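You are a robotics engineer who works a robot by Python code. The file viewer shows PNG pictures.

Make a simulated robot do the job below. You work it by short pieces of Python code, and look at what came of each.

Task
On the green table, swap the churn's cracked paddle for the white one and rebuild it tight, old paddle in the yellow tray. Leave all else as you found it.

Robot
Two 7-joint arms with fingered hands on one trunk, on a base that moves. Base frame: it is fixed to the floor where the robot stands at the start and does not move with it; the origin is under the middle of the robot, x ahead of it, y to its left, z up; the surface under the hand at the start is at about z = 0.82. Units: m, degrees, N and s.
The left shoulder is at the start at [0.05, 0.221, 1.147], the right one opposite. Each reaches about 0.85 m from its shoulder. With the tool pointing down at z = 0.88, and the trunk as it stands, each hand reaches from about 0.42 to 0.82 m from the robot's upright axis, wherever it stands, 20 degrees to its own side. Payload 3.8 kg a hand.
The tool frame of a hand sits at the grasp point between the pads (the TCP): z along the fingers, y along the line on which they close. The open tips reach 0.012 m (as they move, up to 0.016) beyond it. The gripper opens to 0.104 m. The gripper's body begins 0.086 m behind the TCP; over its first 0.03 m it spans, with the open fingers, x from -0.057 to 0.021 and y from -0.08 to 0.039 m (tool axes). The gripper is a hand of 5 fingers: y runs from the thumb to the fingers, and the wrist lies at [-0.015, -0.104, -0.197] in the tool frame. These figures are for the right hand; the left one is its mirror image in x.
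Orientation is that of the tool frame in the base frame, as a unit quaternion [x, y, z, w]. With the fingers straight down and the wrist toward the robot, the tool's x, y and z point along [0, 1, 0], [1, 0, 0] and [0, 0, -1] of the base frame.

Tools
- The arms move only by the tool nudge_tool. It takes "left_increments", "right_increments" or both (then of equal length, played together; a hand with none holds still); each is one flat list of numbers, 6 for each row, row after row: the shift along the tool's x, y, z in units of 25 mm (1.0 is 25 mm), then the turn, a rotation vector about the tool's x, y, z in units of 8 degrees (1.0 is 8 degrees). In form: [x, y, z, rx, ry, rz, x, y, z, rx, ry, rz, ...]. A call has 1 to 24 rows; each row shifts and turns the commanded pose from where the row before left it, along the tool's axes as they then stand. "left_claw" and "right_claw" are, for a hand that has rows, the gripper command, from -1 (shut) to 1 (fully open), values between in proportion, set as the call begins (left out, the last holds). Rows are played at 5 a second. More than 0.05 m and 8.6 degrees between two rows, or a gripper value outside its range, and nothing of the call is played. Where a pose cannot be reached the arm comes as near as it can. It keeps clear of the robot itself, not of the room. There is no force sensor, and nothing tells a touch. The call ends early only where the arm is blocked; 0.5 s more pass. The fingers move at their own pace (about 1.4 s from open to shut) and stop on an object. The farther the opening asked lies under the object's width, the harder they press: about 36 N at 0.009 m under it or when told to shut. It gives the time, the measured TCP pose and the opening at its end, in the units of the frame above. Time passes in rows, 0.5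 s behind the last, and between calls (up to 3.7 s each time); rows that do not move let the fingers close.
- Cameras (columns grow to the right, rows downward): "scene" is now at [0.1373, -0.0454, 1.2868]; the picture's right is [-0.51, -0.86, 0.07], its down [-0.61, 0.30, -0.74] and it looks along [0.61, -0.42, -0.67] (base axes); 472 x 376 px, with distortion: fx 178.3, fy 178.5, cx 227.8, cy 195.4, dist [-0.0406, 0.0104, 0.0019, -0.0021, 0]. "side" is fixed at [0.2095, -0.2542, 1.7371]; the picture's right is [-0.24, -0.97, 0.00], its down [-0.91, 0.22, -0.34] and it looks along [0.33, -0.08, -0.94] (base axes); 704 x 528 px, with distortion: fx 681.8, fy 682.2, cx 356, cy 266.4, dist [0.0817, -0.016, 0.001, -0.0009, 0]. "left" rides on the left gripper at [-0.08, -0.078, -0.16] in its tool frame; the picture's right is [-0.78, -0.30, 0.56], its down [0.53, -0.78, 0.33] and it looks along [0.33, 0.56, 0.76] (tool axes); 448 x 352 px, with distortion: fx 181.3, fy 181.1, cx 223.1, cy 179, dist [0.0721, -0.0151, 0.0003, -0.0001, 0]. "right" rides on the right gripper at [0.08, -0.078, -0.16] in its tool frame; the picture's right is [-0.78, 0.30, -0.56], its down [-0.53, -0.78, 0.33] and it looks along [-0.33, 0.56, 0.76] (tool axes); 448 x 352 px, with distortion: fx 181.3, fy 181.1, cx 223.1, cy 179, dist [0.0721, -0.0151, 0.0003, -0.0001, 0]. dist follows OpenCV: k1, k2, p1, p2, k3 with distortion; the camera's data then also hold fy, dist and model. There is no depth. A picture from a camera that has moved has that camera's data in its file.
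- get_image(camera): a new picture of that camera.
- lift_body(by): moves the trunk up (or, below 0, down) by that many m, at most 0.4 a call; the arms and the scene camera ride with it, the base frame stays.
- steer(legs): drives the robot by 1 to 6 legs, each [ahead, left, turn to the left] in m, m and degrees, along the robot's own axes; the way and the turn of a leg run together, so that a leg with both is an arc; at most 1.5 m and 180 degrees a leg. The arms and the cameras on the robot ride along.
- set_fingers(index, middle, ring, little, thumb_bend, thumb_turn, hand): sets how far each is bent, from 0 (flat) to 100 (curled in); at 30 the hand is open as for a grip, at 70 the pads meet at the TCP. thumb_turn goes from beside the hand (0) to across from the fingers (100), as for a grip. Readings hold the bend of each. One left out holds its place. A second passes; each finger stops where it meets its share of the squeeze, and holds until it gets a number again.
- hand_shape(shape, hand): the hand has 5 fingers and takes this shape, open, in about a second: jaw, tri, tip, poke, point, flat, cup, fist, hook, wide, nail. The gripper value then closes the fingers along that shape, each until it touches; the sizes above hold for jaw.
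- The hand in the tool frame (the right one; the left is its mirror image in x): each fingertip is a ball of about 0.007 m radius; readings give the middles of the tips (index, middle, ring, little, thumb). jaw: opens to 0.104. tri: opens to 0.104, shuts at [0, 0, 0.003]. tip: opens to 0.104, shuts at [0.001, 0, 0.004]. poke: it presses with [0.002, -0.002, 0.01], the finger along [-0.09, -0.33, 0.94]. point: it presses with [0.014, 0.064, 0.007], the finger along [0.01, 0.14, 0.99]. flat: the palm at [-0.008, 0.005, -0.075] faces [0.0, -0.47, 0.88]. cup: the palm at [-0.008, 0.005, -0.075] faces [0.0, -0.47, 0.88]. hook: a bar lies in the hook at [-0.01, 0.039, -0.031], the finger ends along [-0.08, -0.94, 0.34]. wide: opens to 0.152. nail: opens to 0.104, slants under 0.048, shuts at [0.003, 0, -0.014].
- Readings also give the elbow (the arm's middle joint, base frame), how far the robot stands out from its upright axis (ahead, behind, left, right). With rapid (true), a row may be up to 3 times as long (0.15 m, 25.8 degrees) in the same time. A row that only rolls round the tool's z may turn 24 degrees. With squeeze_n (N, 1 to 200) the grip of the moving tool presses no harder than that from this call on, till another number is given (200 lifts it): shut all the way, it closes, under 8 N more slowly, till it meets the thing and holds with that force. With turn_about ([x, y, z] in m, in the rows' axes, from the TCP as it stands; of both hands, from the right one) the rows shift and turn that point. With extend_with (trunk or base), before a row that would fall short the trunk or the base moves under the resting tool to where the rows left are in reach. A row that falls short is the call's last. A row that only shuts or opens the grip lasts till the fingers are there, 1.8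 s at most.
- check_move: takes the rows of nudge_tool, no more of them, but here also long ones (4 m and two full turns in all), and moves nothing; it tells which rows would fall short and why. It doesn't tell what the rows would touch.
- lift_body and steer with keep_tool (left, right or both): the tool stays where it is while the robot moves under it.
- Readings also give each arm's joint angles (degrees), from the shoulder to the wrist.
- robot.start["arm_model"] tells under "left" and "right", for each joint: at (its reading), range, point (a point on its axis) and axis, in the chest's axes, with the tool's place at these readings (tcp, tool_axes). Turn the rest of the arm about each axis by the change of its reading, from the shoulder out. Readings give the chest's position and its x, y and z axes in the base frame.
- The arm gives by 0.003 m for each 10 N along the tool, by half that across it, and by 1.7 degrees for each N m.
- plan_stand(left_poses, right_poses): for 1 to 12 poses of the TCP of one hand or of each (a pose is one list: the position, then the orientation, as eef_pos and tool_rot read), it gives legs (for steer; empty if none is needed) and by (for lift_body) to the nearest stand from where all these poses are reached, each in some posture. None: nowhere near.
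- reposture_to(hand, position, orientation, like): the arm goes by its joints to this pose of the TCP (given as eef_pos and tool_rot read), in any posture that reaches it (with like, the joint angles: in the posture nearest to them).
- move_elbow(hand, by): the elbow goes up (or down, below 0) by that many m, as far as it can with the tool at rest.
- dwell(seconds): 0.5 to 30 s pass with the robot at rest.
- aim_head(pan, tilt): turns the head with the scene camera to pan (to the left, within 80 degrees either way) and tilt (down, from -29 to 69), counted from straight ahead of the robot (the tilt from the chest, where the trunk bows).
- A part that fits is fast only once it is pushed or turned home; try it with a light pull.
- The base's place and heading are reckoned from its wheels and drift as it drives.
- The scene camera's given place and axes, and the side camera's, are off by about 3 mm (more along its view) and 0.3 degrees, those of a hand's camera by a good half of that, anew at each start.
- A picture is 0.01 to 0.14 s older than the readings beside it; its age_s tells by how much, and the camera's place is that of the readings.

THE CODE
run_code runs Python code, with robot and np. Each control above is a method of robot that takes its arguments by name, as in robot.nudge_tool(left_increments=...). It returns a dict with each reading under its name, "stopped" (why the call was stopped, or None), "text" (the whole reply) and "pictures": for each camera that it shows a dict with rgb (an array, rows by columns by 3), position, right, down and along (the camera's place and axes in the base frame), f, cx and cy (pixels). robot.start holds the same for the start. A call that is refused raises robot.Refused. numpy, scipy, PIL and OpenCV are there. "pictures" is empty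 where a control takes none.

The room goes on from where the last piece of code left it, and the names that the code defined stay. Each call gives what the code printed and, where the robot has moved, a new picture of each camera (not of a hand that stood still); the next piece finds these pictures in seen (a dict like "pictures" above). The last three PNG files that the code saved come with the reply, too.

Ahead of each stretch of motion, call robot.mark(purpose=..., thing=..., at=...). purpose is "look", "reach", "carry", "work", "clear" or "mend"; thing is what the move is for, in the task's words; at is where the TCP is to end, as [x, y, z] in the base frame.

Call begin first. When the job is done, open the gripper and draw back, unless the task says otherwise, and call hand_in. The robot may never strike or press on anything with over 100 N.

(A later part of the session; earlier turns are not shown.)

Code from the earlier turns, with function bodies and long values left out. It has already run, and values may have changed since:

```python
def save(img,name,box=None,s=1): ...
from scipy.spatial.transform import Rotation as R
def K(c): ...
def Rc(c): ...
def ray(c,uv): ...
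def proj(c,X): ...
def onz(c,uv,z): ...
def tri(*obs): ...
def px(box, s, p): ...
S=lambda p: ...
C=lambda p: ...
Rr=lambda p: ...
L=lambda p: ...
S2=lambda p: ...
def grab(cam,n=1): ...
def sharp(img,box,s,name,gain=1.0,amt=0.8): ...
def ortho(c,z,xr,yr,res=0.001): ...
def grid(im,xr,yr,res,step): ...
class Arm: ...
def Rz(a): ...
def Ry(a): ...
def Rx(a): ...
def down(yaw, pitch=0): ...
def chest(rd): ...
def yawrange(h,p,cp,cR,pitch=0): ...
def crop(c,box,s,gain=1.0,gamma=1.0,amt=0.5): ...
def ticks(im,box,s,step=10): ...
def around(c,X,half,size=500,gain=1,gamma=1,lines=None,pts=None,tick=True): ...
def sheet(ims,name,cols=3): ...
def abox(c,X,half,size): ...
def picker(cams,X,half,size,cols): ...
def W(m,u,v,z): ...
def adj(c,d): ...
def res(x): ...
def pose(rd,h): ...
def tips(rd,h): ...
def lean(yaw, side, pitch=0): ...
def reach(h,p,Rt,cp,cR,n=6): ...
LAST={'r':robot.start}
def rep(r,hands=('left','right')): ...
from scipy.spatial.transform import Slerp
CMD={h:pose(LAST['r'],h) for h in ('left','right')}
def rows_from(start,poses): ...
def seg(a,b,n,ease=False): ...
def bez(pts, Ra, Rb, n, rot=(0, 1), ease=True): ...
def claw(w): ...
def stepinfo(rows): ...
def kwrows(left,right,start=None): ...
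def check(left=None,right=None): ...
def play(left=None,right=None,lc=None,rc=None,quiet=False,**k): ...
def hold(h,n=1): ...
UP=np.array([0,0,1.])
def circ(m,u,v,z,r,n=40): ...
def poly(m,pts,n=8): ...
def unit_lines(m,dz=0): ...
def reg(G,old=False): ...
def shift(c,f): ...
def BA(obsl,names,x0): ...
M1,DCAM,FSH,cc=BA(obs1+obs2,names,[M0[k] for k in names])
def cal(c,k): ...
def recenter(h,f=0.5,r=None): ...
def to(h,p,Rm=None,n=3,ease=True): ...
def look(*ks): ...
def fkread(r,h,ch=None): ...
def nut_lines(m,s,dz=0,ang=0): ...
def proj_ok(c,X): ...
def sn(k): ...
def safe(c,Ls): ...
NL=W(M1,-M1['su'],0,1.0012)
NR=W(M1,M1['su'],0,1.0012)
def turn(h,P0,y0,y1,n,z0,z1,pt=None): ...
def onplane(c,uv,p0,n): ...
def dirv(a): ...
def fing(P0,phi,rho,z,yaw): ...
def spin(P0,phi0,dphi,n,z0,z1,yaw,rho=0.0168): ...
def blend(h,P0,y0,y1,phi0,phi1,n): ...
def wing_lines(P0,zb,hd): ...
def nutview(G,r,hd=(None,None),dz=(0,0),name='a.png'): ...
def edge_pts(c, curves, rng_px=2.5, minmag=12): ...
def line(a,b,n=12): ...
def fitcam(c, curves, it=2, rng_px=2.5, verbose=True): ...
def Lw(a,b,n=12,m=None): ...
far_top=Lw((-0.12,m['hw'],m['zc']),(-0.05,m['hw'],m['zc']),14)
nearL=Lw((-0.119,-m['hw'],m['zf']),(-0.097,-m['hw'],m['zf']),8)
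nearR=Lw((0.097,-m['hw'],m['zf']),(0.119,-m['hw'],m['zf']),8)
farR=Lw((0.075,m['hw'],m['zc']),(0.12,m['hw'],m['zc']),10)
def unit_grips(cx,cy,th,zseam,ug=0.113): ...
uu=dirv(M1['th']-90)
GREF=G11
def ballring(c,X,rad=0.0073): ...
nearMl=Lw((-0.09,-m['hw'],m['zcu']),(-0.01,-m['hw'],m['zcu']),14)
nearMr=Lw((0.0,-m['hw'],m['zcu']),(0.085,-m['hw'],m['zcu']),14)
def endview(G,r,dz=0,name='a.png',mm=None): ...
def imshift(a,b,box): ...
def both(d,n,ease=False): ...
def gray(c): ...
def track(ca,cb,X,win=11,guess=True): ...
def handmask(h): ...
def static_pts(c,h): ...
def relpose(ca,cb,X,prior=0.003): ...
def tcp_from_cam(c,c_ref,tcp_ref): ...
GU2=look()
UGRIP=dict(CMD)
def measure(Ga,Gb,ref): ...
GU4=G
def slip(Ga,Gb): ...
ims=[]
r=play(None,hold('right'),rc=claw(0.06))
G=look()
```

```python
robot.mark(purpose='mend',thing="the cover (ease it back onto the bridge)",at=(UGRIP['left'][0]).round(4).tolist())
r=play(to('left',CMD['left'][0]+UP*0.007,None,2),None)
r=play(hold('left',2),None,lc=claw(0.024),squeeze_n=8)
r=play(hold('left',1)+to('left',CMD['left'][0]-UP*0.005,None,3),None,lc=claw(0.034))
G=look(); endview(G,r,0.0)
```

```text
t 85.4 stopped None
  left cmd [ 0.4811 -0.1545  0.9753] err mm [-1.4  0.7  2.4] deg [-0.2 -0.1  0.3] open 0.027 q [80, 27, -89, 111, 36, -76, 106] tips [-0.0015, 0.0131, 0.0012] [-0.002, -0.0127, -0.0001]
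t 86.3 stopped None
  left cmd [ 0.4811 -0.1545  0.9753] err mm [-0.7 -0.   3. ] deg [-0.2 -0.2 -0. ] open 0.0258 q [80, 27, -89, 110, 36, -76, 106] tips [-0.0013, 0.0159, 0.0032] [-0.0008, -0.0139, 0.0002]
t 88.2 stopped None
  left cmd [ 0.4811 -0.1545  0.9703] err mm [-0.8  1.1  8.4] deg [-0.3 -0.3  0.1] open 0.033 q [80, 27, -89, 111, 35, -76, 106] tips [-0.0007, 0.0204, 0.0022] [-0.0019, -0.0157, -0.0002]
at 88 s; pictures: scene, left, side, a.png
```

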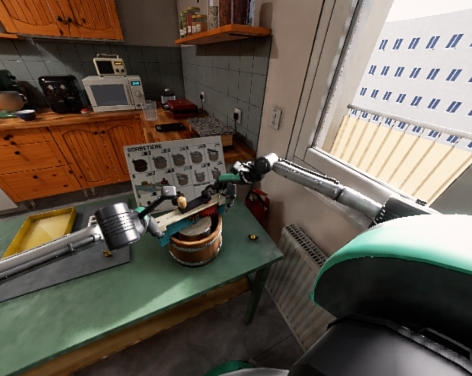

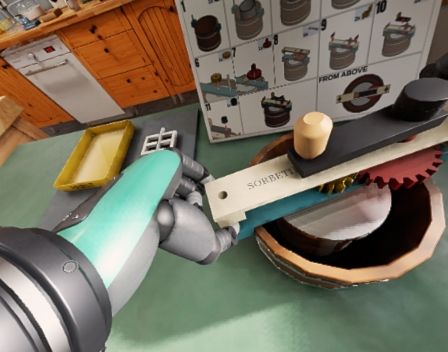

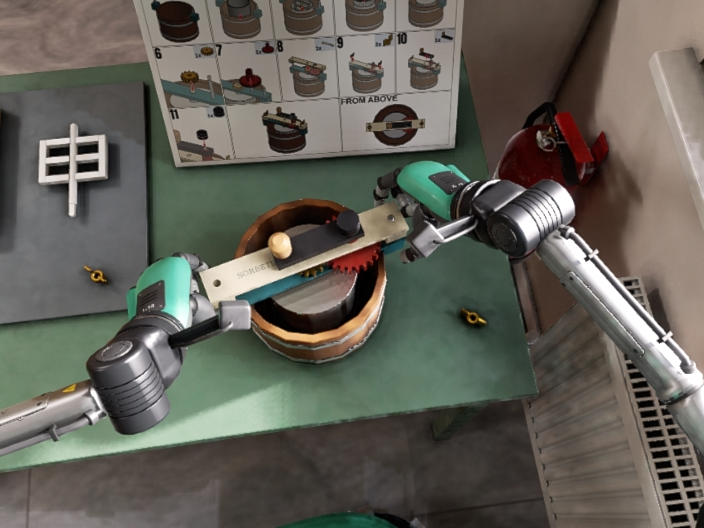

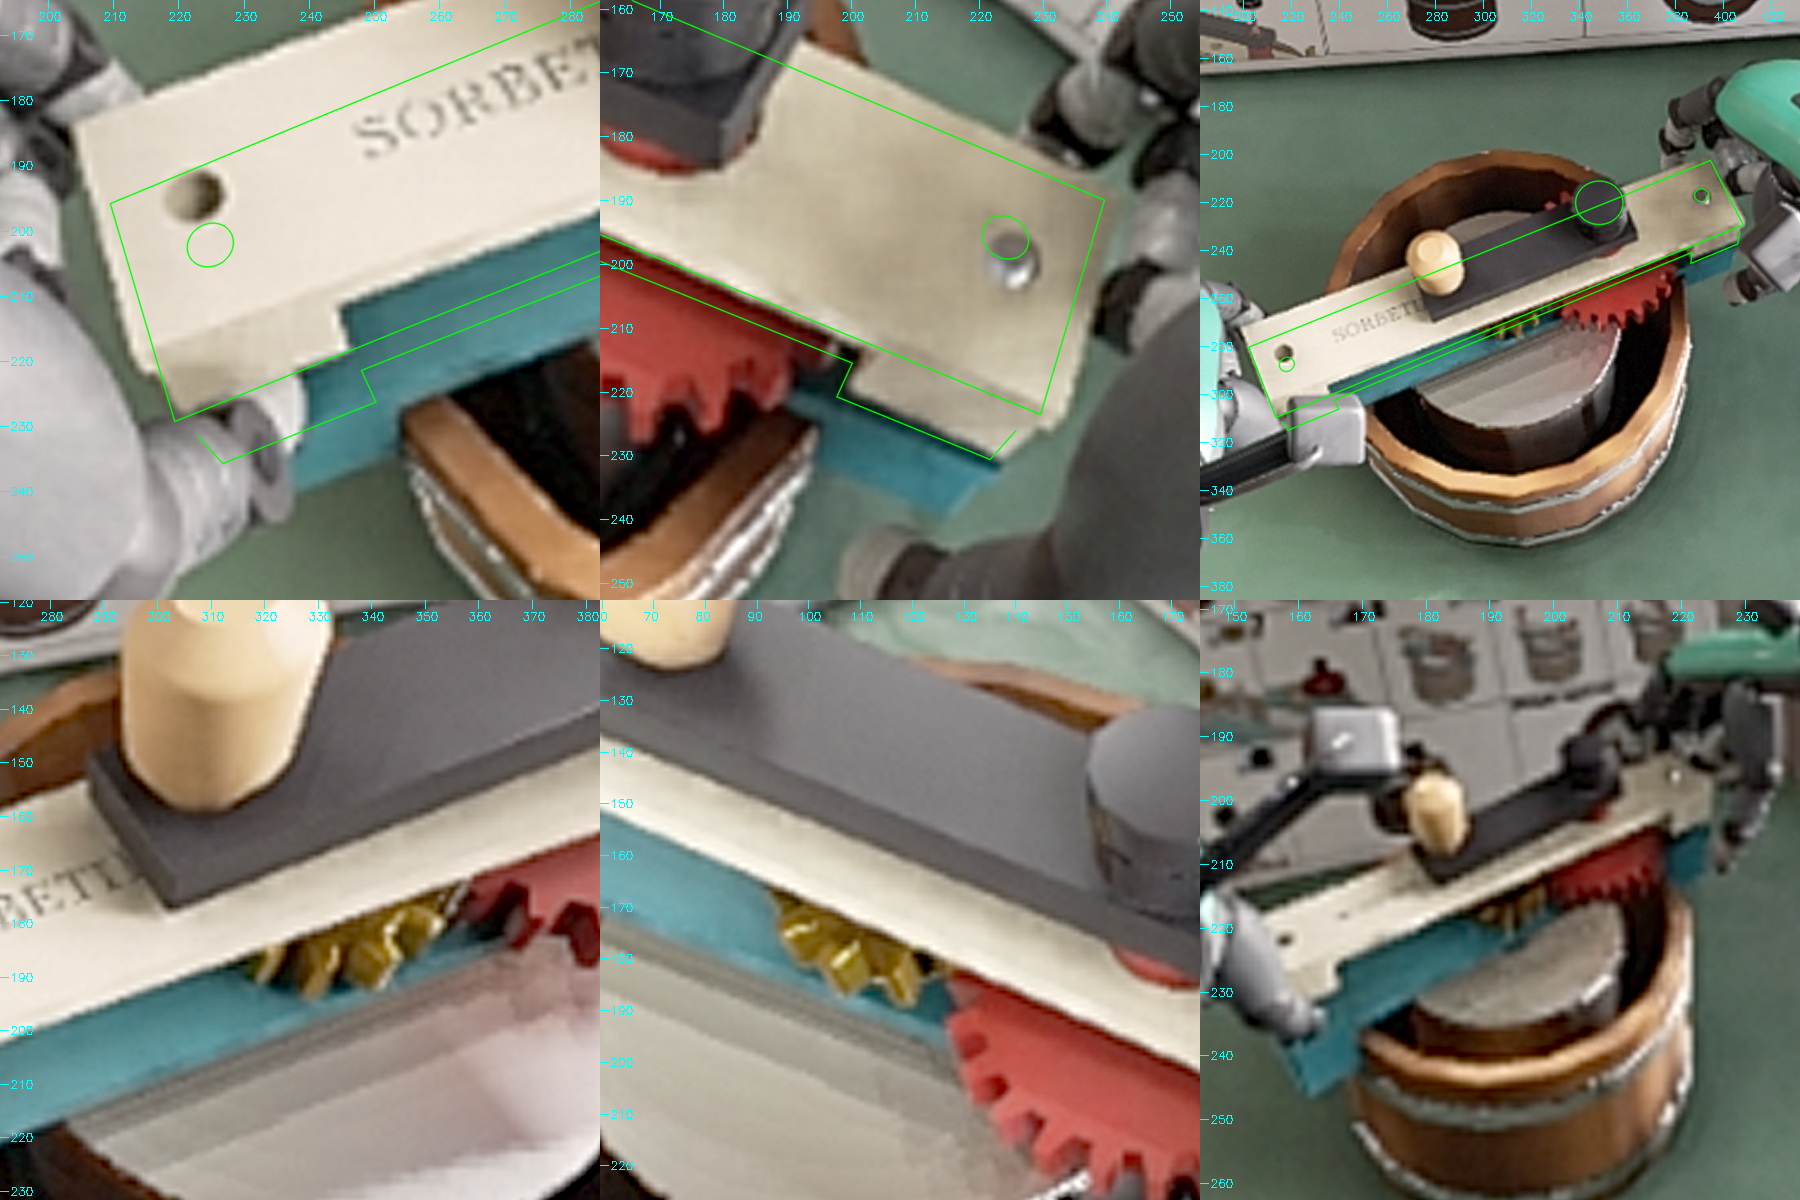

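```python
r=play(to('left',CMD['left'][0]+UP*0.0075,None,2),None)
r=play(hold('left',6),None,lc=claw(0.06))
G=look(); endview(G,r,0.0)
for n,b in dict(knob=(262,226,300,268),cap=(332,204,366,238),front=(280,330,360,368),lid=(290,305,350,325)).items(): print(n,imshift(GREF['side']['rgb'],G['side']['rgb'],b))
```

```text
t 89.1 stopped None
  left cmd [ 0.4811 -0.1545  0.9778] err mm [-1.2  0.8  0.5] deg [0.1 0.  0.1] open 0.0325 q [80, 27, -89, 111, 36, -76, 106] tips [-0.0001, 0.0202, 0.0033] [0.0007, -0.0224, 0.0017]
t 90.9 stopped None
  left cmd [ 0.4811 -0.1545  0.9778] err mm [-1.1  0.8  2. ] deg [ 0.  -0.1  0. ] open 0.0609 q [80, 27, -89, 111, 36, -76, 106] tips [0.0, 0.0368, 0.004] [0.0002, -0.0376, 0.0028]
knob (array([-0.12, -0.95], dtype=float32), 0.991)
cap (array([ 0.31, -0.05], dtype=float32), 0.933)
front (array([ 0.11, -0.11], dtype=float32), 0.994)
lid (array([0.02, 0.01], dtype=float32), 0.998)
at 91 s; pictures: scene, left, side, a.png
```

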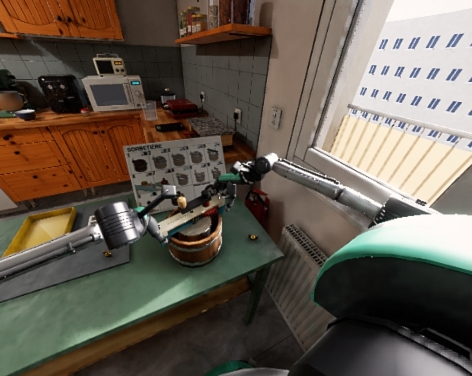

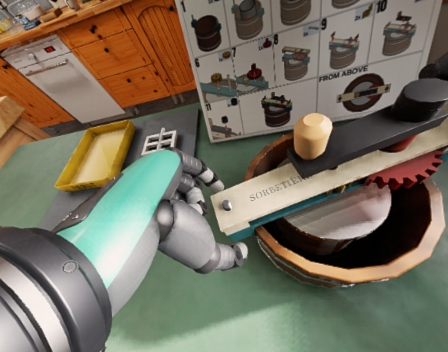

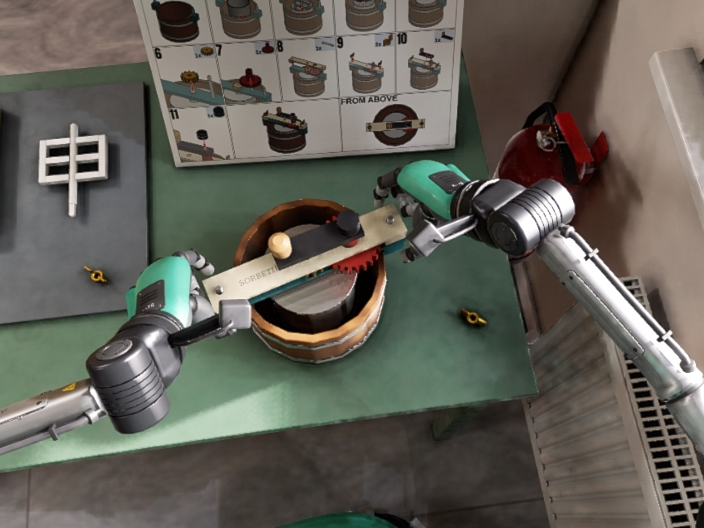

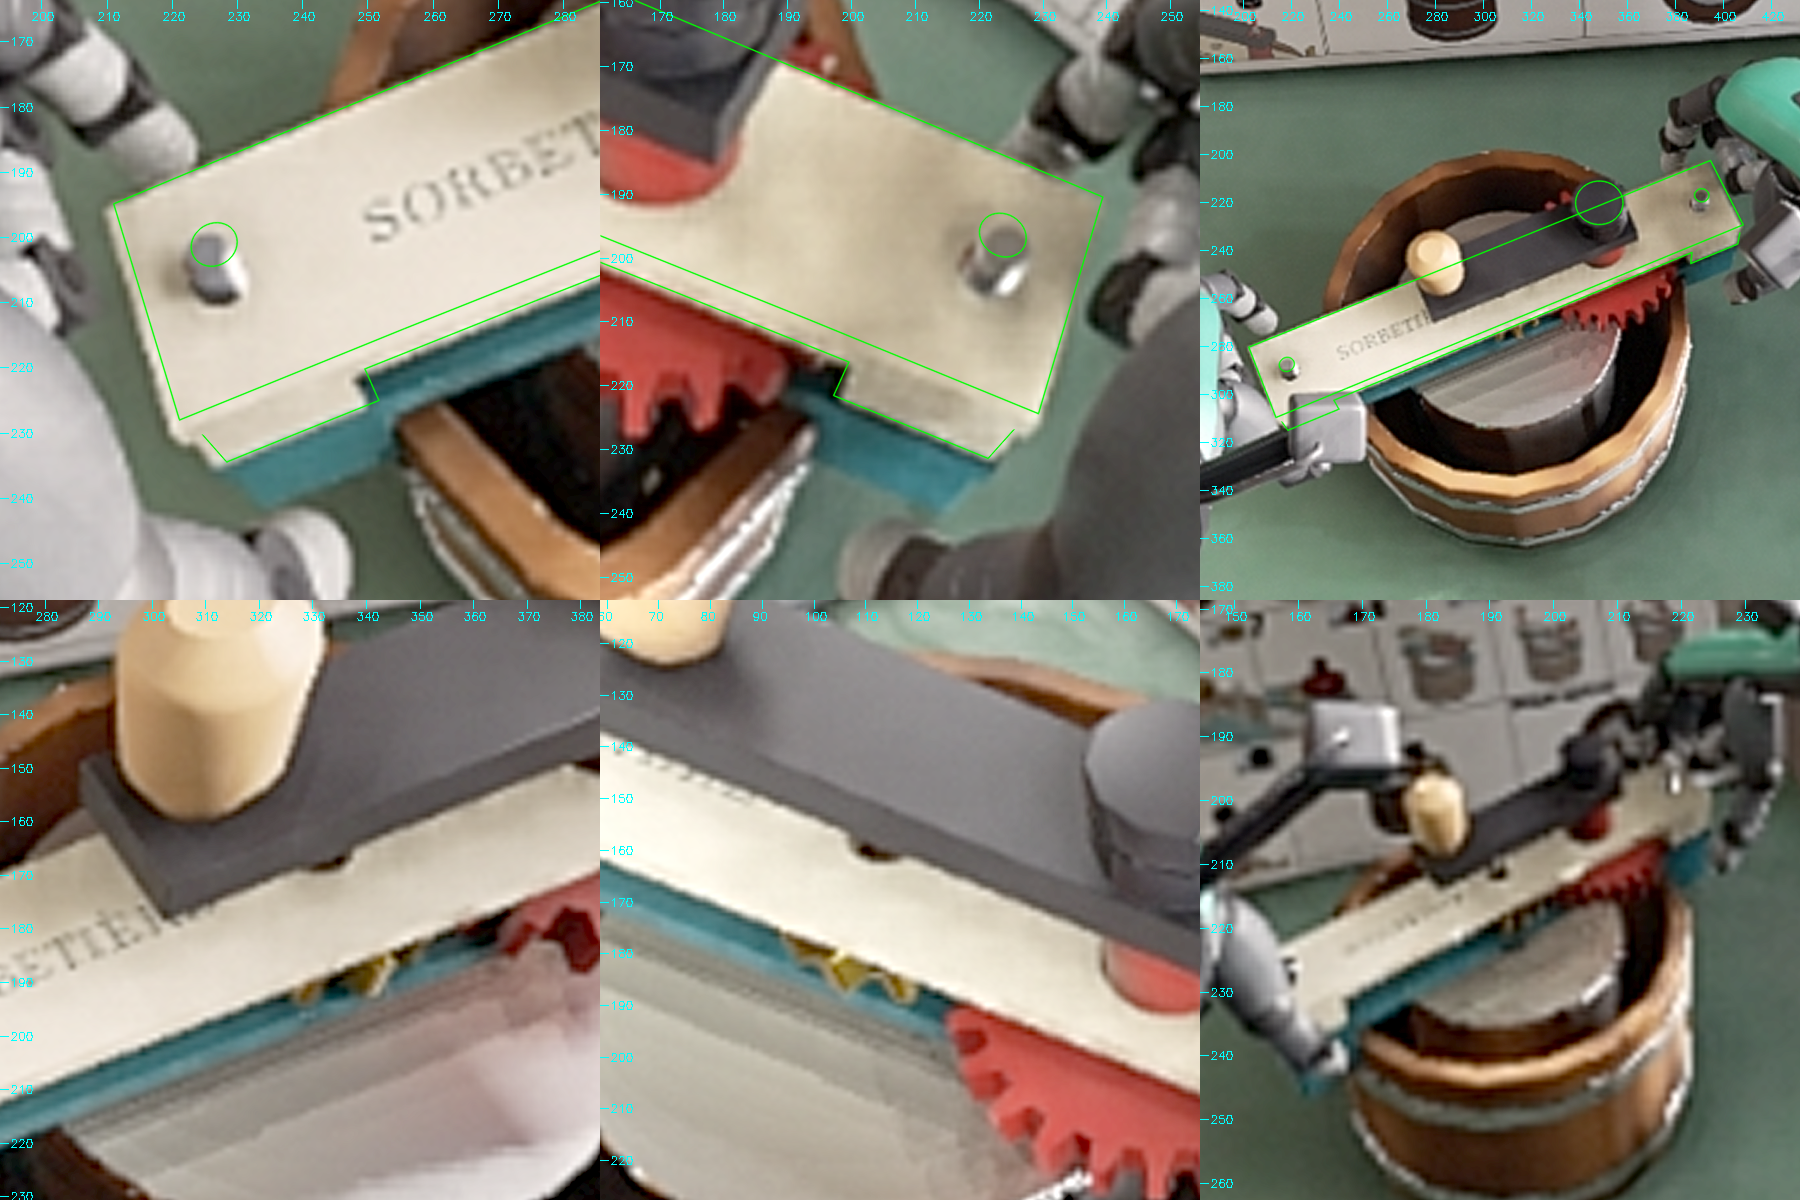

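```python
GA=G
cl=fitcam(G['left'],[far_top,nearMl,nearMr,nearL,nearR,farR]); cr=fitcam(G['right'],[far_top,nearMl,nearMr,nearL,nearR,farR]); cs=G['side']
XK=W(M1,-0.03,0,1.03); XC=W(M1,0.054,0,1.025)
sheet([around(c,XK,0.035,600,gamma=.6) for c in (cl,cr,cs)]+[around(c,XC,0.035,600,gamma=.55) for c in (cl,cr,cs)],'a.png',3)
```

```text
cam shift mm [ 0.9  0.2 -0.8] n 51 rms 0.12
cam shift mm [ 0.5  0.1 -0.2] n 52 rms 0.16
at 91 s; pictures: a.png
```

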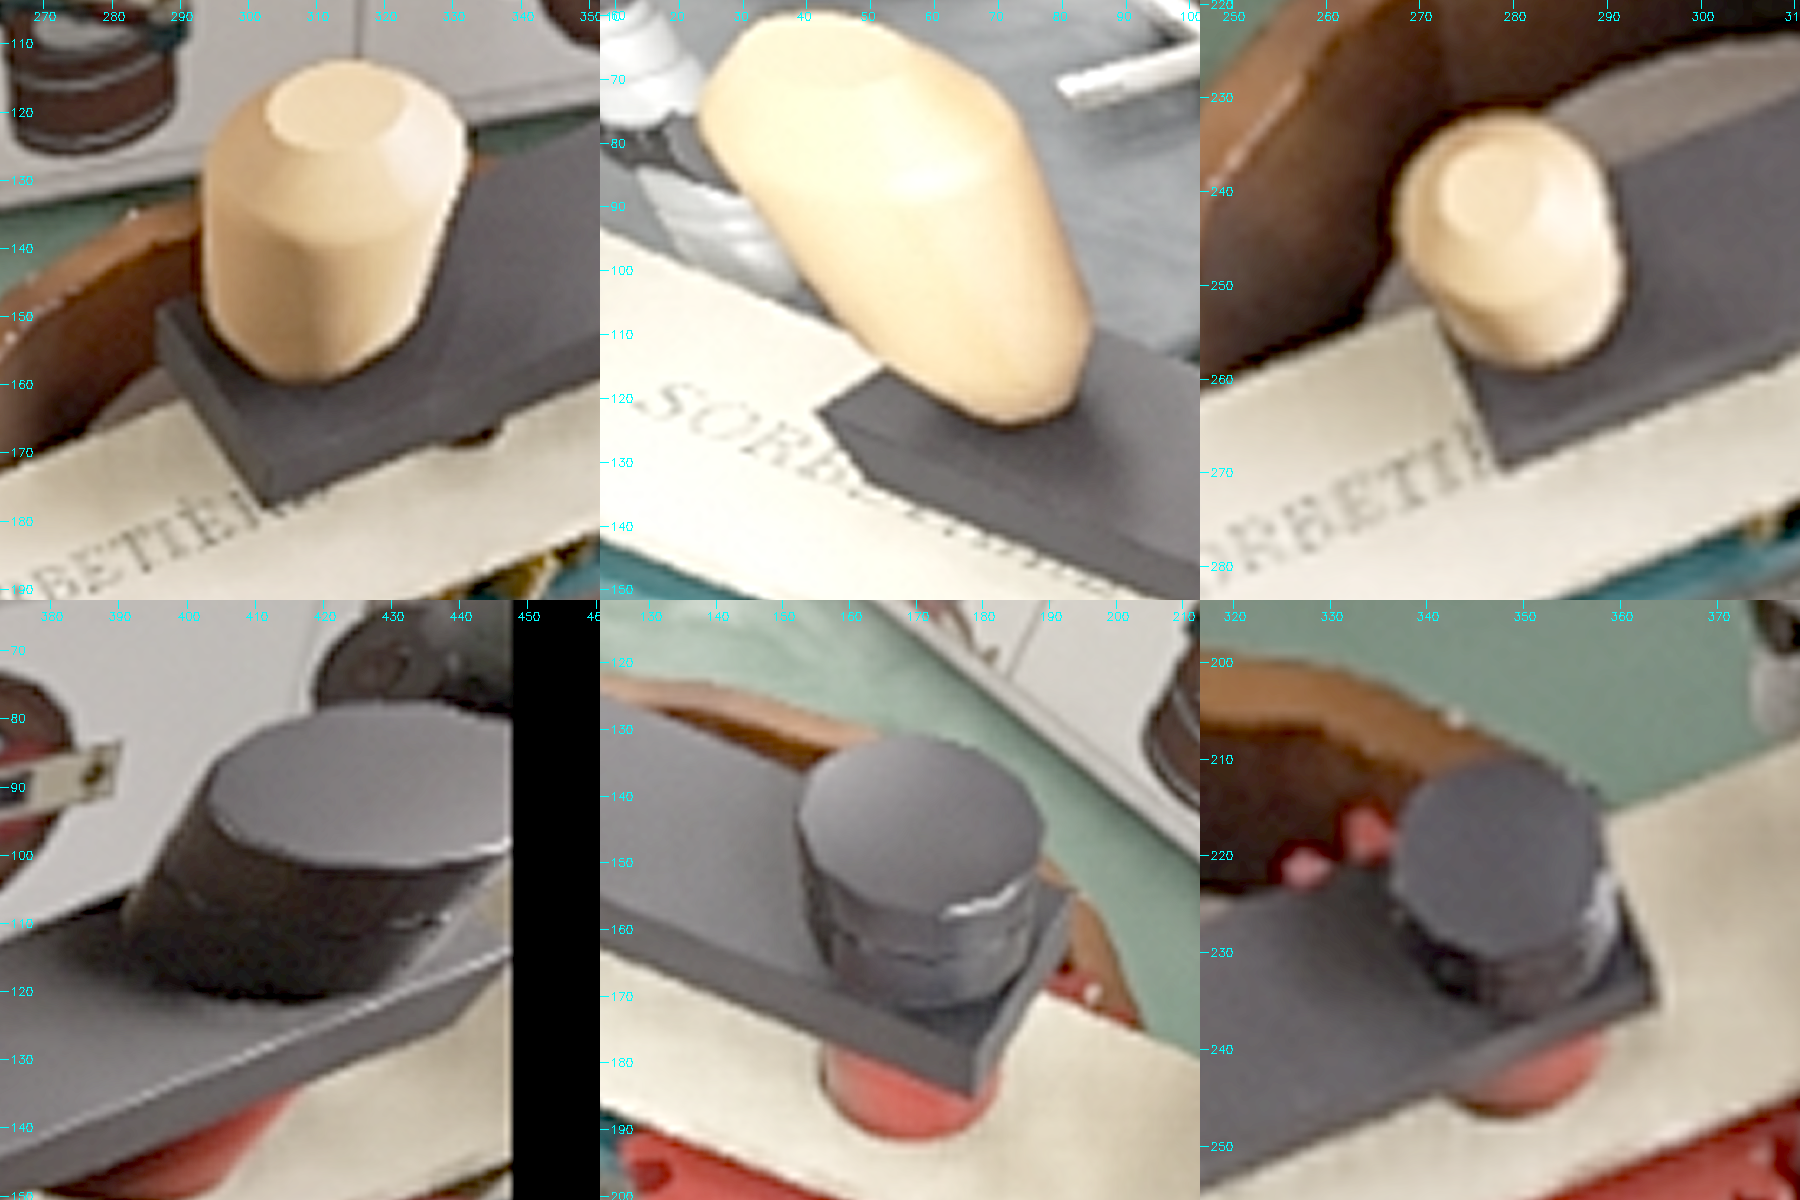

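```python
pk1=picker([cl,cr,cs],XK,0.035,600,3); pk2=picker([None]*3+[cl,cr,cs],XC,0.035,600,3)
def loc(X,mm=None):
    mm=mm or M1; d=np.array(X)-[mm['cx'],mm['cy'],0]; return np.array([d@dirv(mm['th']-90),d@dirv(mm['th']),X[2]]).round(4)
def T(n,*o):
    X,e=tri(*o); print(n,X,loc(X),np.abs(e).max()); return X
T('knob top',pk1(336,105),pk1(815,45),pk1(1490,190))
T('crank near-left top',pk1(262,462),pk1(815,408))
T('crank near-left bottom',pk1(272,511),pk1(866,484),pk1(1502,471))
T('crank near-right bottom',pk2(977,1098),pk2(1658,1002))
T('cap top',pk2(922,826),pk2(1497,855),pk2(365,785))
print('far-left top',loc(onz(*pk1(157,307),1.0205)),'near right top',loc(onz(*pk2(975,1055),1.0205)),'far right top',loc(onz(*pk2(1072,887),1.0205)))
print('cap radius',np.linalg.norm(onz(*pk2(799,815),1.041)-onz(*pk2(1045,835),1.041))/2,'knob radius',np.linalg.norm(onz(*pk1(1393,205),1.05)-onz(*pk1(1613,205),1.05))/2,'hub r',np.linalg.norm(onz(*pk2(820,1075),M1['zc'])-onz(*pk2(1000,1075),M1['zc']))/2)
```

```text
knob top [ 0.4994 -0.2369  1.0566] [-0.0283  0.0035  1.0566] 0.7
crank near-left top [ 0.485  -0.2284  1.0166] [-0.0392 -0.0092  1.0166] 0.2
crank near-left bottom [ 0.484  -0.2301  1.0064] [-0.0377 -0.0105  1.0064] 0.4
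crank near-right bottom [ 0.5026 -0.3349  1.0075] [ 0.0687 -0.0106  1.0075] 0.4
cap top [ 0.5127 -0.3184  1.0378] [0.0542 0.0022 1.0378] 0.5
far-left top [-0.0399  0.0153  1.0205] near right top [ 0.0684 -0.0122  1.0205] far right top [0.0686 0.0166 1.0205]
cap radius 0.01256448518856272 knob radius 0.012709626994638904 hub r 0.01194223962160904
at 91 s; pictures: none, as the robot has not moved
```

```python
CAP=W(M1,0.054,0.001,1.033)
def slerp_path(h,pts,Rs,n,ts=None):
    P_=bez(pts,np.eye(3),np.eye(3),n); sl=Slerp(ts or np.linspace(0,1,len(Rs)),R.from_matrix(np.array(Rs)))
    return [(p[0],sl((i+1)/n).as_matrix()) for i,p in enumerate(P_)]
b=CMD['right'][0]; a=CMD['left'][0]
Y0=-110
pr=slerp_path('right',[b,b+uu*.03+UP*.06,b+UP*.15,CAP+UP*.10,CAP+UP*.06,CAP],[CMD['right'][1],down(5),down(-50),down(Y0),down(Y0)],20,[0,.17,.52,.9,1])
WAITL=np.array([0.47,-0.03,1.04])
pl=bez([a,a-uu*.06+UP*.0,WAITL],CMD['left'][1],down(0),8)
print(np.array([loc(p[0]) for p in pr]).round(3).tolist())
_=check(pl,pr)
_=check([pl[-1]]*15,[pr[4],pr[9],pr[14],pr[-1]]+[(CAP,down(Y0+27*i)) for i in range(1,11)])
```

```text
[[0.115, -0.001, 0.979], [0.118, -0.001, 0.99], [0.121, -0.001, 1.004], [0.121, -0.001, 1.019], [0.12, -0.001, 1.036], [0.116, -0.001, 1.052], [0.111, -0.001, 1.067], [0.104, -0.001, 1.08], [0.096, -0.0, 1.091], [0.087, -0.0, 1.098], [0.079, 0.0, 1.102], [0.072, 0.0, 1.102], [0.066, 0.001, 1.098], [0.061, 0.001, 1.092], [0.058, 0.001, 1.083], [0.056, 0.001, 1.073], [0.055, 0.001, 1.062], [0.054, 0.001, 1.051], [0.054, 0.001, 1.041], [0.054, 0.001, 1.033]]
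{'left_increments': (20, np.float64(22.3), np.float64(2.8)), 'right_increments': (20, np.float64(16.7), np.float64(7.9))}
every row is in reach
left fingertips at the last pose, as now bent (base frame): [[0.506, -0.029, 1.037], [0.465, -0.021, 1.089], [0.462, -0.004, 1.096], [0.461, 0.007, 1.103], [0.431, -0.029, 1.038]]
right fingertips at the last pose, as now bent (base frame): [[0.498, -0.355, 1.03], [0.504, -0.313, 1.082], [0.49, -0.305, 1.089], [0.48, -0.3, 1.096], [0.524, -0.283, 1.032]]
{'left_increments': (15, np.float64(139.6), np.float64(22.3)), 'right_increments': (15, np.float64(71.0), np.float64(39.5))}
every row is in reach
left fingertips at the last pose, as now bent (base frame): [[0.506, -0.029, 1.037], [0.465, -0.022, 1.088], [0.462, -0.005, 1.096], [0.461, 0.006, 1.103], [0.431, -0.03, 1.037]]
right fingertips at the last pose, as now bent (base frame): [[0.476, -0.307, 1.029], [0.518, -0.313, 1.081], [0.526, -0.299, 1.088], [0.531, -0.289, 1.095], [0.548, -0.333, 1.031]]
at 91 s; pictures: scene, side
```

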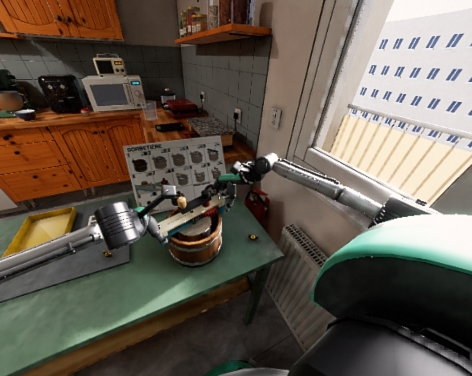

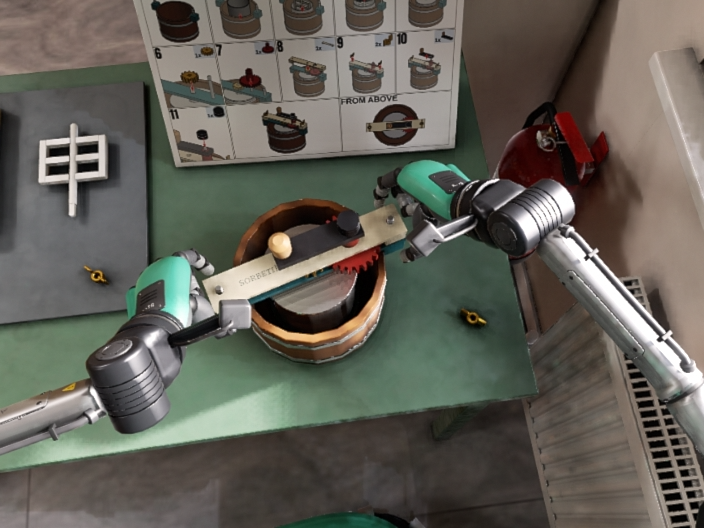

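```python
pr=slerp_path('right',[b,b+uu*.025+UP*.05,b+UP*.11,CAP+UP*.065,CAP+UP*.045,CAP],[CMD['right'][1],down(5),down(-50),down(Y0),down(Y0)],19,[0,.2,.54,.93,1])
robot.mark(purpose='reach',thing="the crank's black cap",at=CAP.round(4).tolist())
r=play(pl,pr,rc=claw(0.048))
G=look('right','side')
capl=[circ(M1,0.054,0.001,1.039,0.0125),circ(M1,0.054,0.001,1.018,0.0125)]
c=G['right']
sheet([around(c,CAP,0.05,700,gamma=.6,lines=capl+safe(c,unit_lines(M1)[:2])+[ballring(c,X) for X in tips(r,'right')[[0,4]]])],'a.png',1)
```

```text
t 95.2 stopped None
  left cmd [ 0.47 -0.03  1.04] err mm [-1.2 -0.6  1.2] deg [ 0.2 -0.1  0.2] open 0.0609 q [93, 42, -88, 120, 54, -84, 79] tips [0.0, 0.0368, 0.004] [0.0002, -0.0376, 0.0028]
  right cmd [ 0.5114 -0.3184  1.033 ] err mm [ 1.6 -1.5  0.7] deg [ 0.2 -0.2 -0. ] open 0.0486 q [108, 29, -110, 79, 90, -114, 155] tips [0.0001, 0.0304, 0.0032] [0.0005, -0.0314, 0.0015]
at 95 s; pictures: scene, right, left, side, a.png
```

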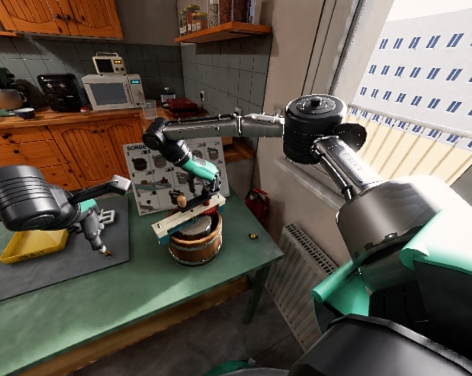

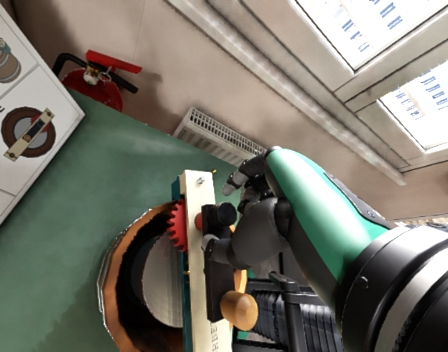

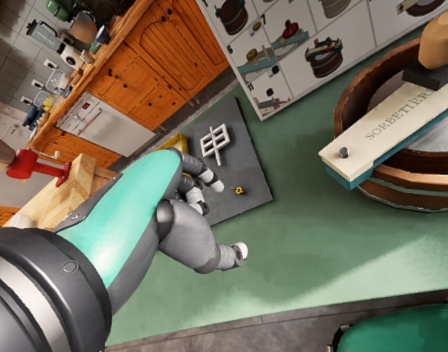

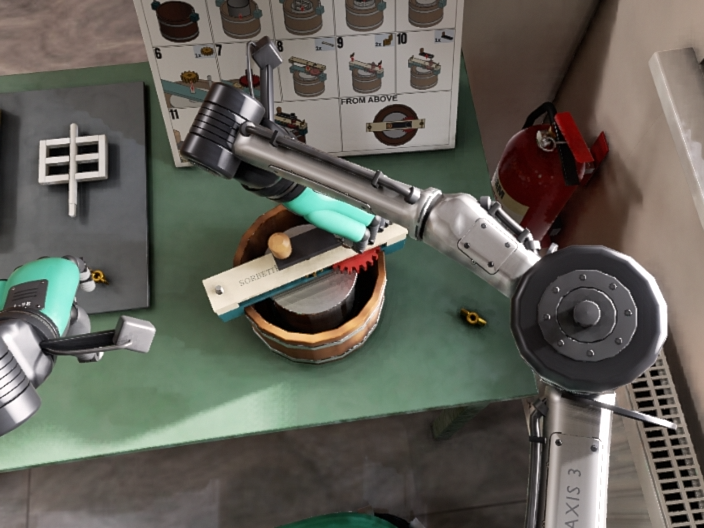

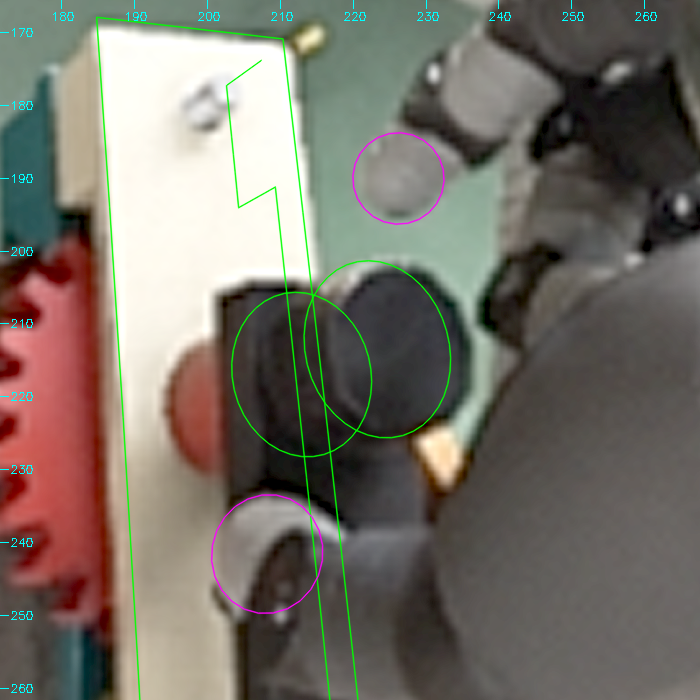

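```python
CMD['right']=(CMD['right'][0]+[0.001,-0.0007,0.0003],CMD['right'][1]); CAP=W(M1,0.054,0.0,1.0335)
r=play(None,to('right',CAP,None,1),rc=claw(0.036))
r=play(None,hold('right'),rc=-1,squeeze_n=12)
def roll(h,deg,n,ramp=True):
    w=np.ones(n)
    if ramp and n>4: w[0]=.4; w[1]=.75; w[-1]=.5; w[-2]=.85
    p,Rm=CMD[h]; return [(p,Rz(a)@Rm) for a in np.cumsum(w)/w.sum()*deg]
robot.mark(purpose='work',thing="the crank's black cap (unscrew)",at=CAP.round(4).tolist())
GC0=look('right','left')
r=play(None,roll('right',90,9))
G=look('right','side','left')
sheet([around(GC0['right'],CAP,0.035,600,gamma=.55),around(G['right'],CAP,0.035,600,gamma=.55),around(G['side'],(NL+NR)/2,0.15,600,lines=unit_lines(M1))],'a.png',3)
```

```text
t 95.9 stopped None
  right cmd [ 0.5105 -0.3186  1.0335] err mm [ 0.5 -1.1  0.7] deg [ 0.2 -0.3  0.2] open 0.0379 q [108, 29, -111, 80, 91, -112, 156] tips [0.0017, 0.0223, 0.0029] [-0.0001, -0.0245, 0.0019]
t 97.0 stopped None
  right cmd [ 0.5105 -0.3186  1.0335] err mm [1.3 0.2 1. ] deg [ 0.2 -0.4  0.3] open 0.0275 q [108, 29, -111, 80, 91, -112, 155] tips [0.001, 0.0173, 0.0027] [0.0002, -0.0174, 0.0024]
t 99.2 stopped None
  right cmd [ 0.5105 -0.3186  1.0335] err mm [2.5 3.6 0.2] deg [ 0.2 -0.3  0.2] open 0.0218 q [120, 56, -120, 116, 62, -71, 86] tips [0.0015, 0.0123, 0.0023] [0.0089, -0.01, 0.0002]
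at 99 s; pictures: scene, right, side, a.png
```

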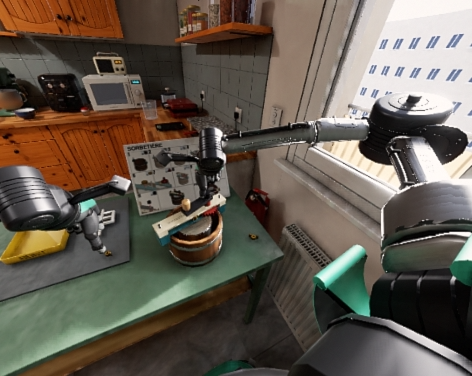

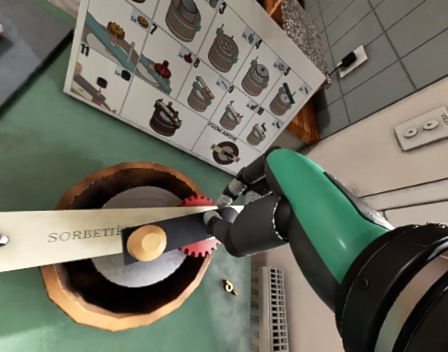

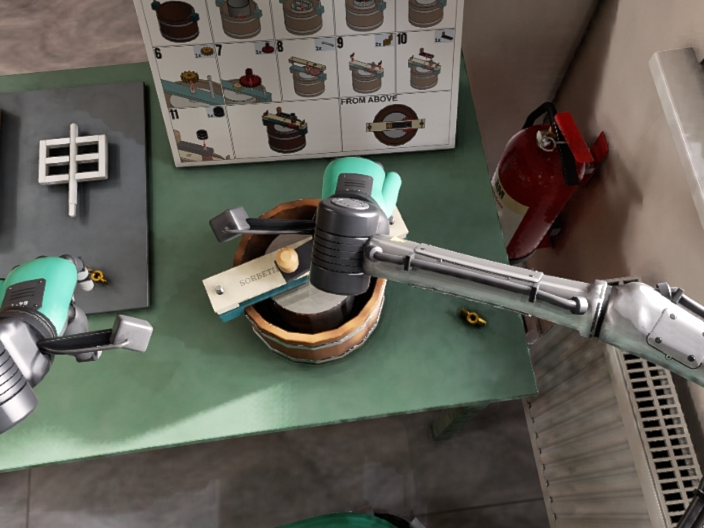

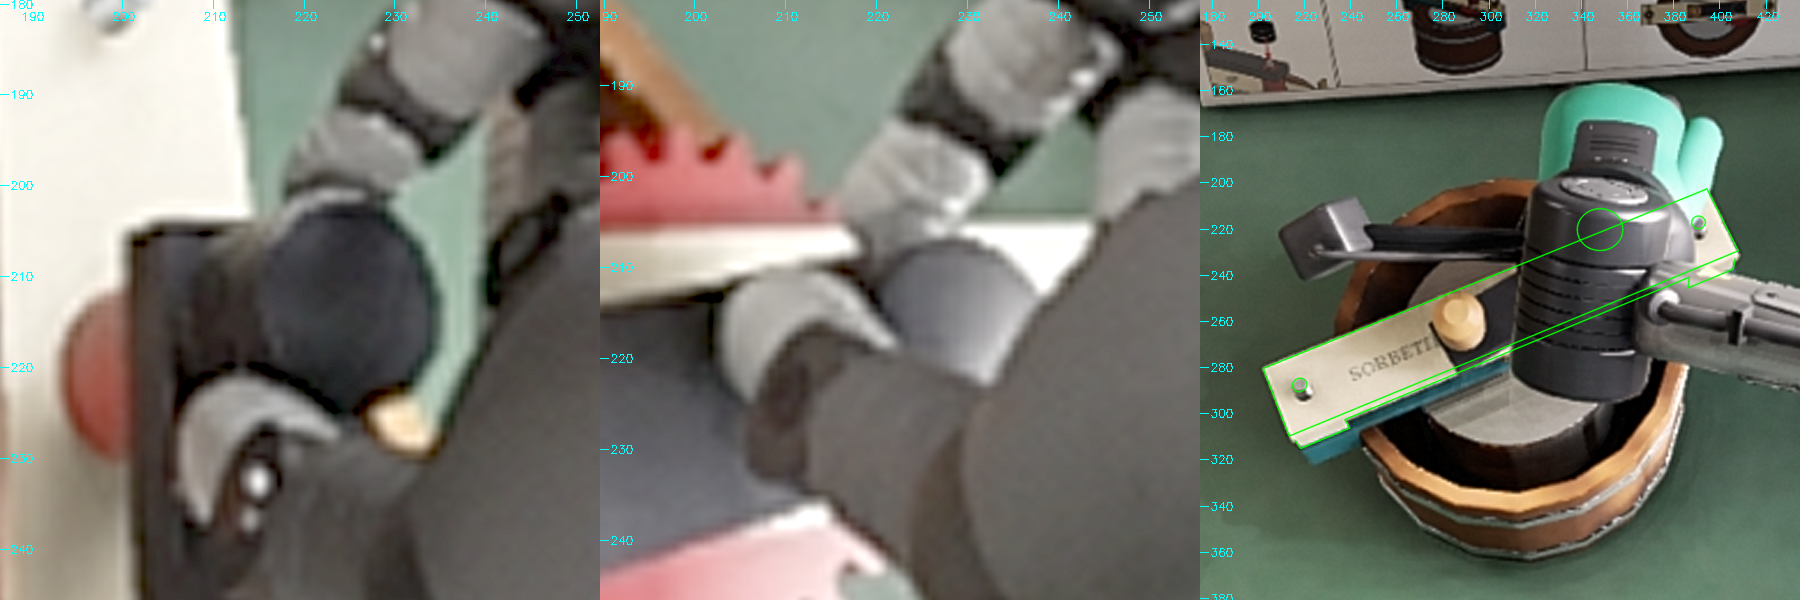

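```python
robot.mark(purpose='mend',thing="grip on the black cap",at=CAP.round(4).tolist())
p0,R0_=CMD['right']
r=play(None,hold('right',2)+bez([p0,p0+UP*.02,p0+UP*.028],R0_,down(-70),7),rc=claw(0.05))
r=robot.hand_shape(shape='tri',hand='right'); LAST['r']=r
print(r['right_bend'],r['right_fingertips'],r['right_opening'],r['right_elbow'],r['right_eef_pos'],r['right_joint angles'])
G=look('right','side','left')
c=G['right']; capl=[circ(M1,0.054,0.0,1.041,0.0125),circ(M1,0.054,0.0,1.019,0.0125)]
sheet([around(c,CAP,0.07,700,gamma=.6,lines=capl+safe(c,unit_lines(M1)[:1])+[ballring(c,X) for X in tips(r,'right')[[0,1,4]]])],'a.png',1)
```

```text
t 102.5 stopped None
  right cmd [ 0.5105 -0.3186  1.0615] err mm [-0.8 -1.1  0.5] deg [-0.1 -0.2  0. ] open 0.052 q [118, 38, -115, 101, 78, -100, 127] tips [-0.0007, 0.0318, 0.0039] [0.0, -0.0341, 0.0031]
[31.0, 34.0, 95.0, 96.0, 34.0, 98.0] [[0.0085, 0.058, 0.0026], [-0.0095, 0.0532, 0.0049], [-0.0252, -0.0069, -0.055], [-0.0357, -0.0077, -0.0617], [-0.0001, -0.0594, 0.0022]] 0.095 [0.2548, -0.4791, 1.3195] [0.5096, -0.3199, 1.062] [118.3, 38.6, -115.3, 100.9, 77.6, -100.2, 126.9]
at 104 s; pictures: scene, right, side, a.png
```

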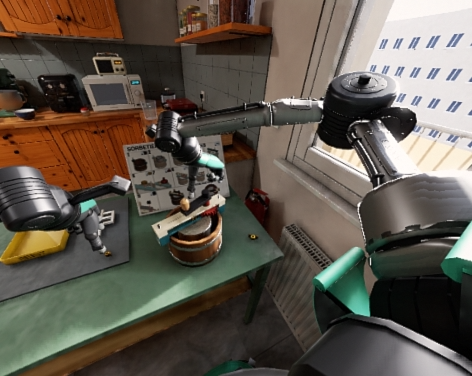

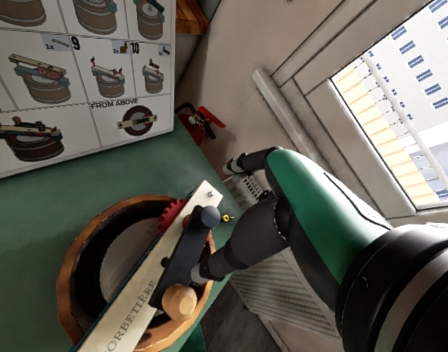

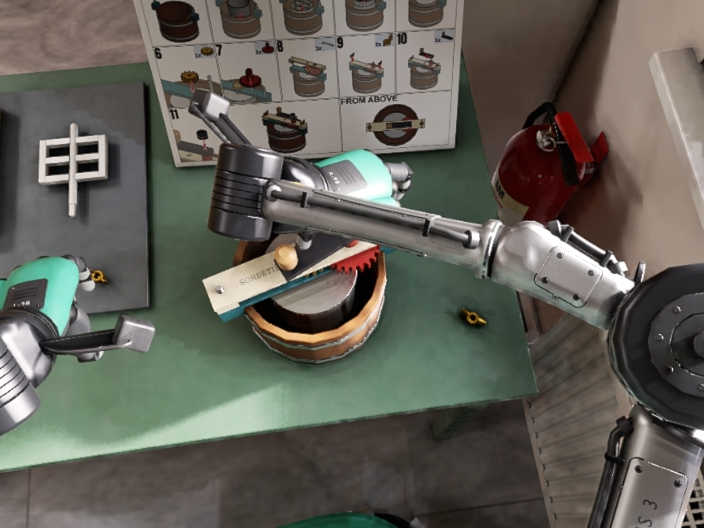

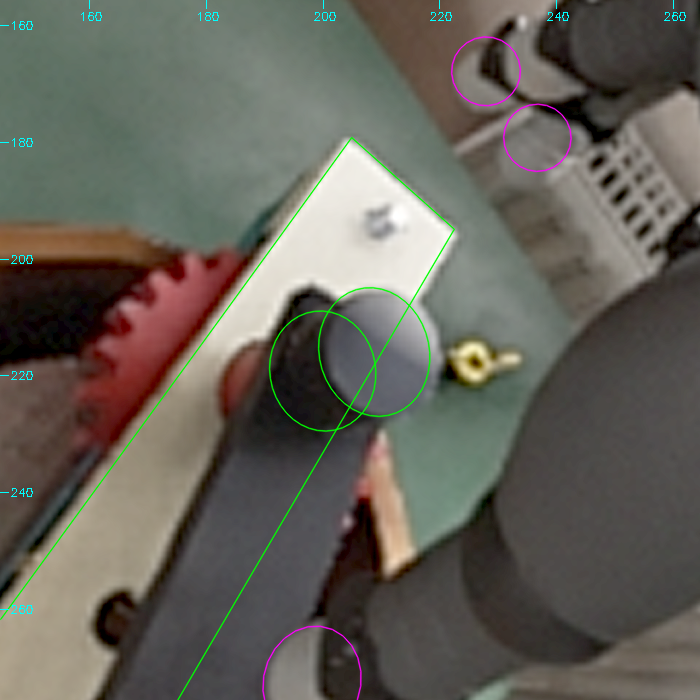

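```python
CAP=W(M1,0.054,-0.0007,1.0345); CMD['right']=(CMD['right'][0]+[-0.0005,-0.0008,0.0003],CMD['right'][1])
robot.mark(purpose='reach',thing="the crank's black cap",at=CAP.round(4).tolist())
r=play(None,hold('right',2)+to('right',CAP,None,4),rc=claw(0.038))
r=play(None,hold('right'),rc=-1,squeeze_n=24); print(r['right_fingertips'])
GC0=look('right')
robot.mark(purpose='work',thing="the crank's black cap (unscrew)",at=CAP.round(4).tolist())
r=play(None,hold('right',1)+roll('right',60,8)); print(r['right_fingertips'])
G=look('right','side')
sheet([around(GC0['right'],CAP,0.035,600,gamma=.55),around(G['right'],CAP,0.035,600,gamma=.55),around(G['side'],(NL+NR)/2,0.15,600,lines=unit_lines(M1))],'a.png',3)
```

```text
t 106.3 stopped None
  right cmd [ 0.5098 -0.3187  1.0345] err mm [-0.4 -1.1  0.5] deg [-0.1 -0.2  0.1] open 0.0377 q [116, 38, -116, 101, 76, -98, 129] tips [0.0084, 0.0259, 0.0043] [-0.0005, -0.0274, 0.0028]
t 108.0 stopped None
  right cmd [ 0.5098 -0.3187  1.0345] err mm [ 0.4 -0.3  1.7] deg [-0.2 -0.4  0.1] open 0.0139 q [116, 38, -116, 101, 75, -98, 129] tips [0.0089, 0.015, 0.0041] [-0.0013, -0.0165, 0.0022]
[[0.0089, 0.015, 0.0041], [-0.0093, 0.015, 0.0039], [-0.0246, -0.0064, -0.0601], [-0.0352, -0.0077, -0.0654], [-0.0013, -0.0165, 0.0022]]
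t 110.3 stopped None
  right cmd [ 0.5098 -0.3187  1.0345] err mm [0.1 4.2 1. ] deg [-0.  -0.2  0. ] open 0.0135 q [120, 59, -120, 117, 62, -64, 76] tips [0.0107, 0.0104, 0.0034] [-0.0103, -0.0153, 0.0014]
[[0.0107, 0.0104, 0.0034], [-0.0086, 0.0163, 0.0022], [-0.0257, -0.0053, -0.0649], [-0.0367, -0.0051, -0.0707], [-0.0103, -0.0153, 0.0014]]
at 110 s; pictures: scene, right, side, a.png
```

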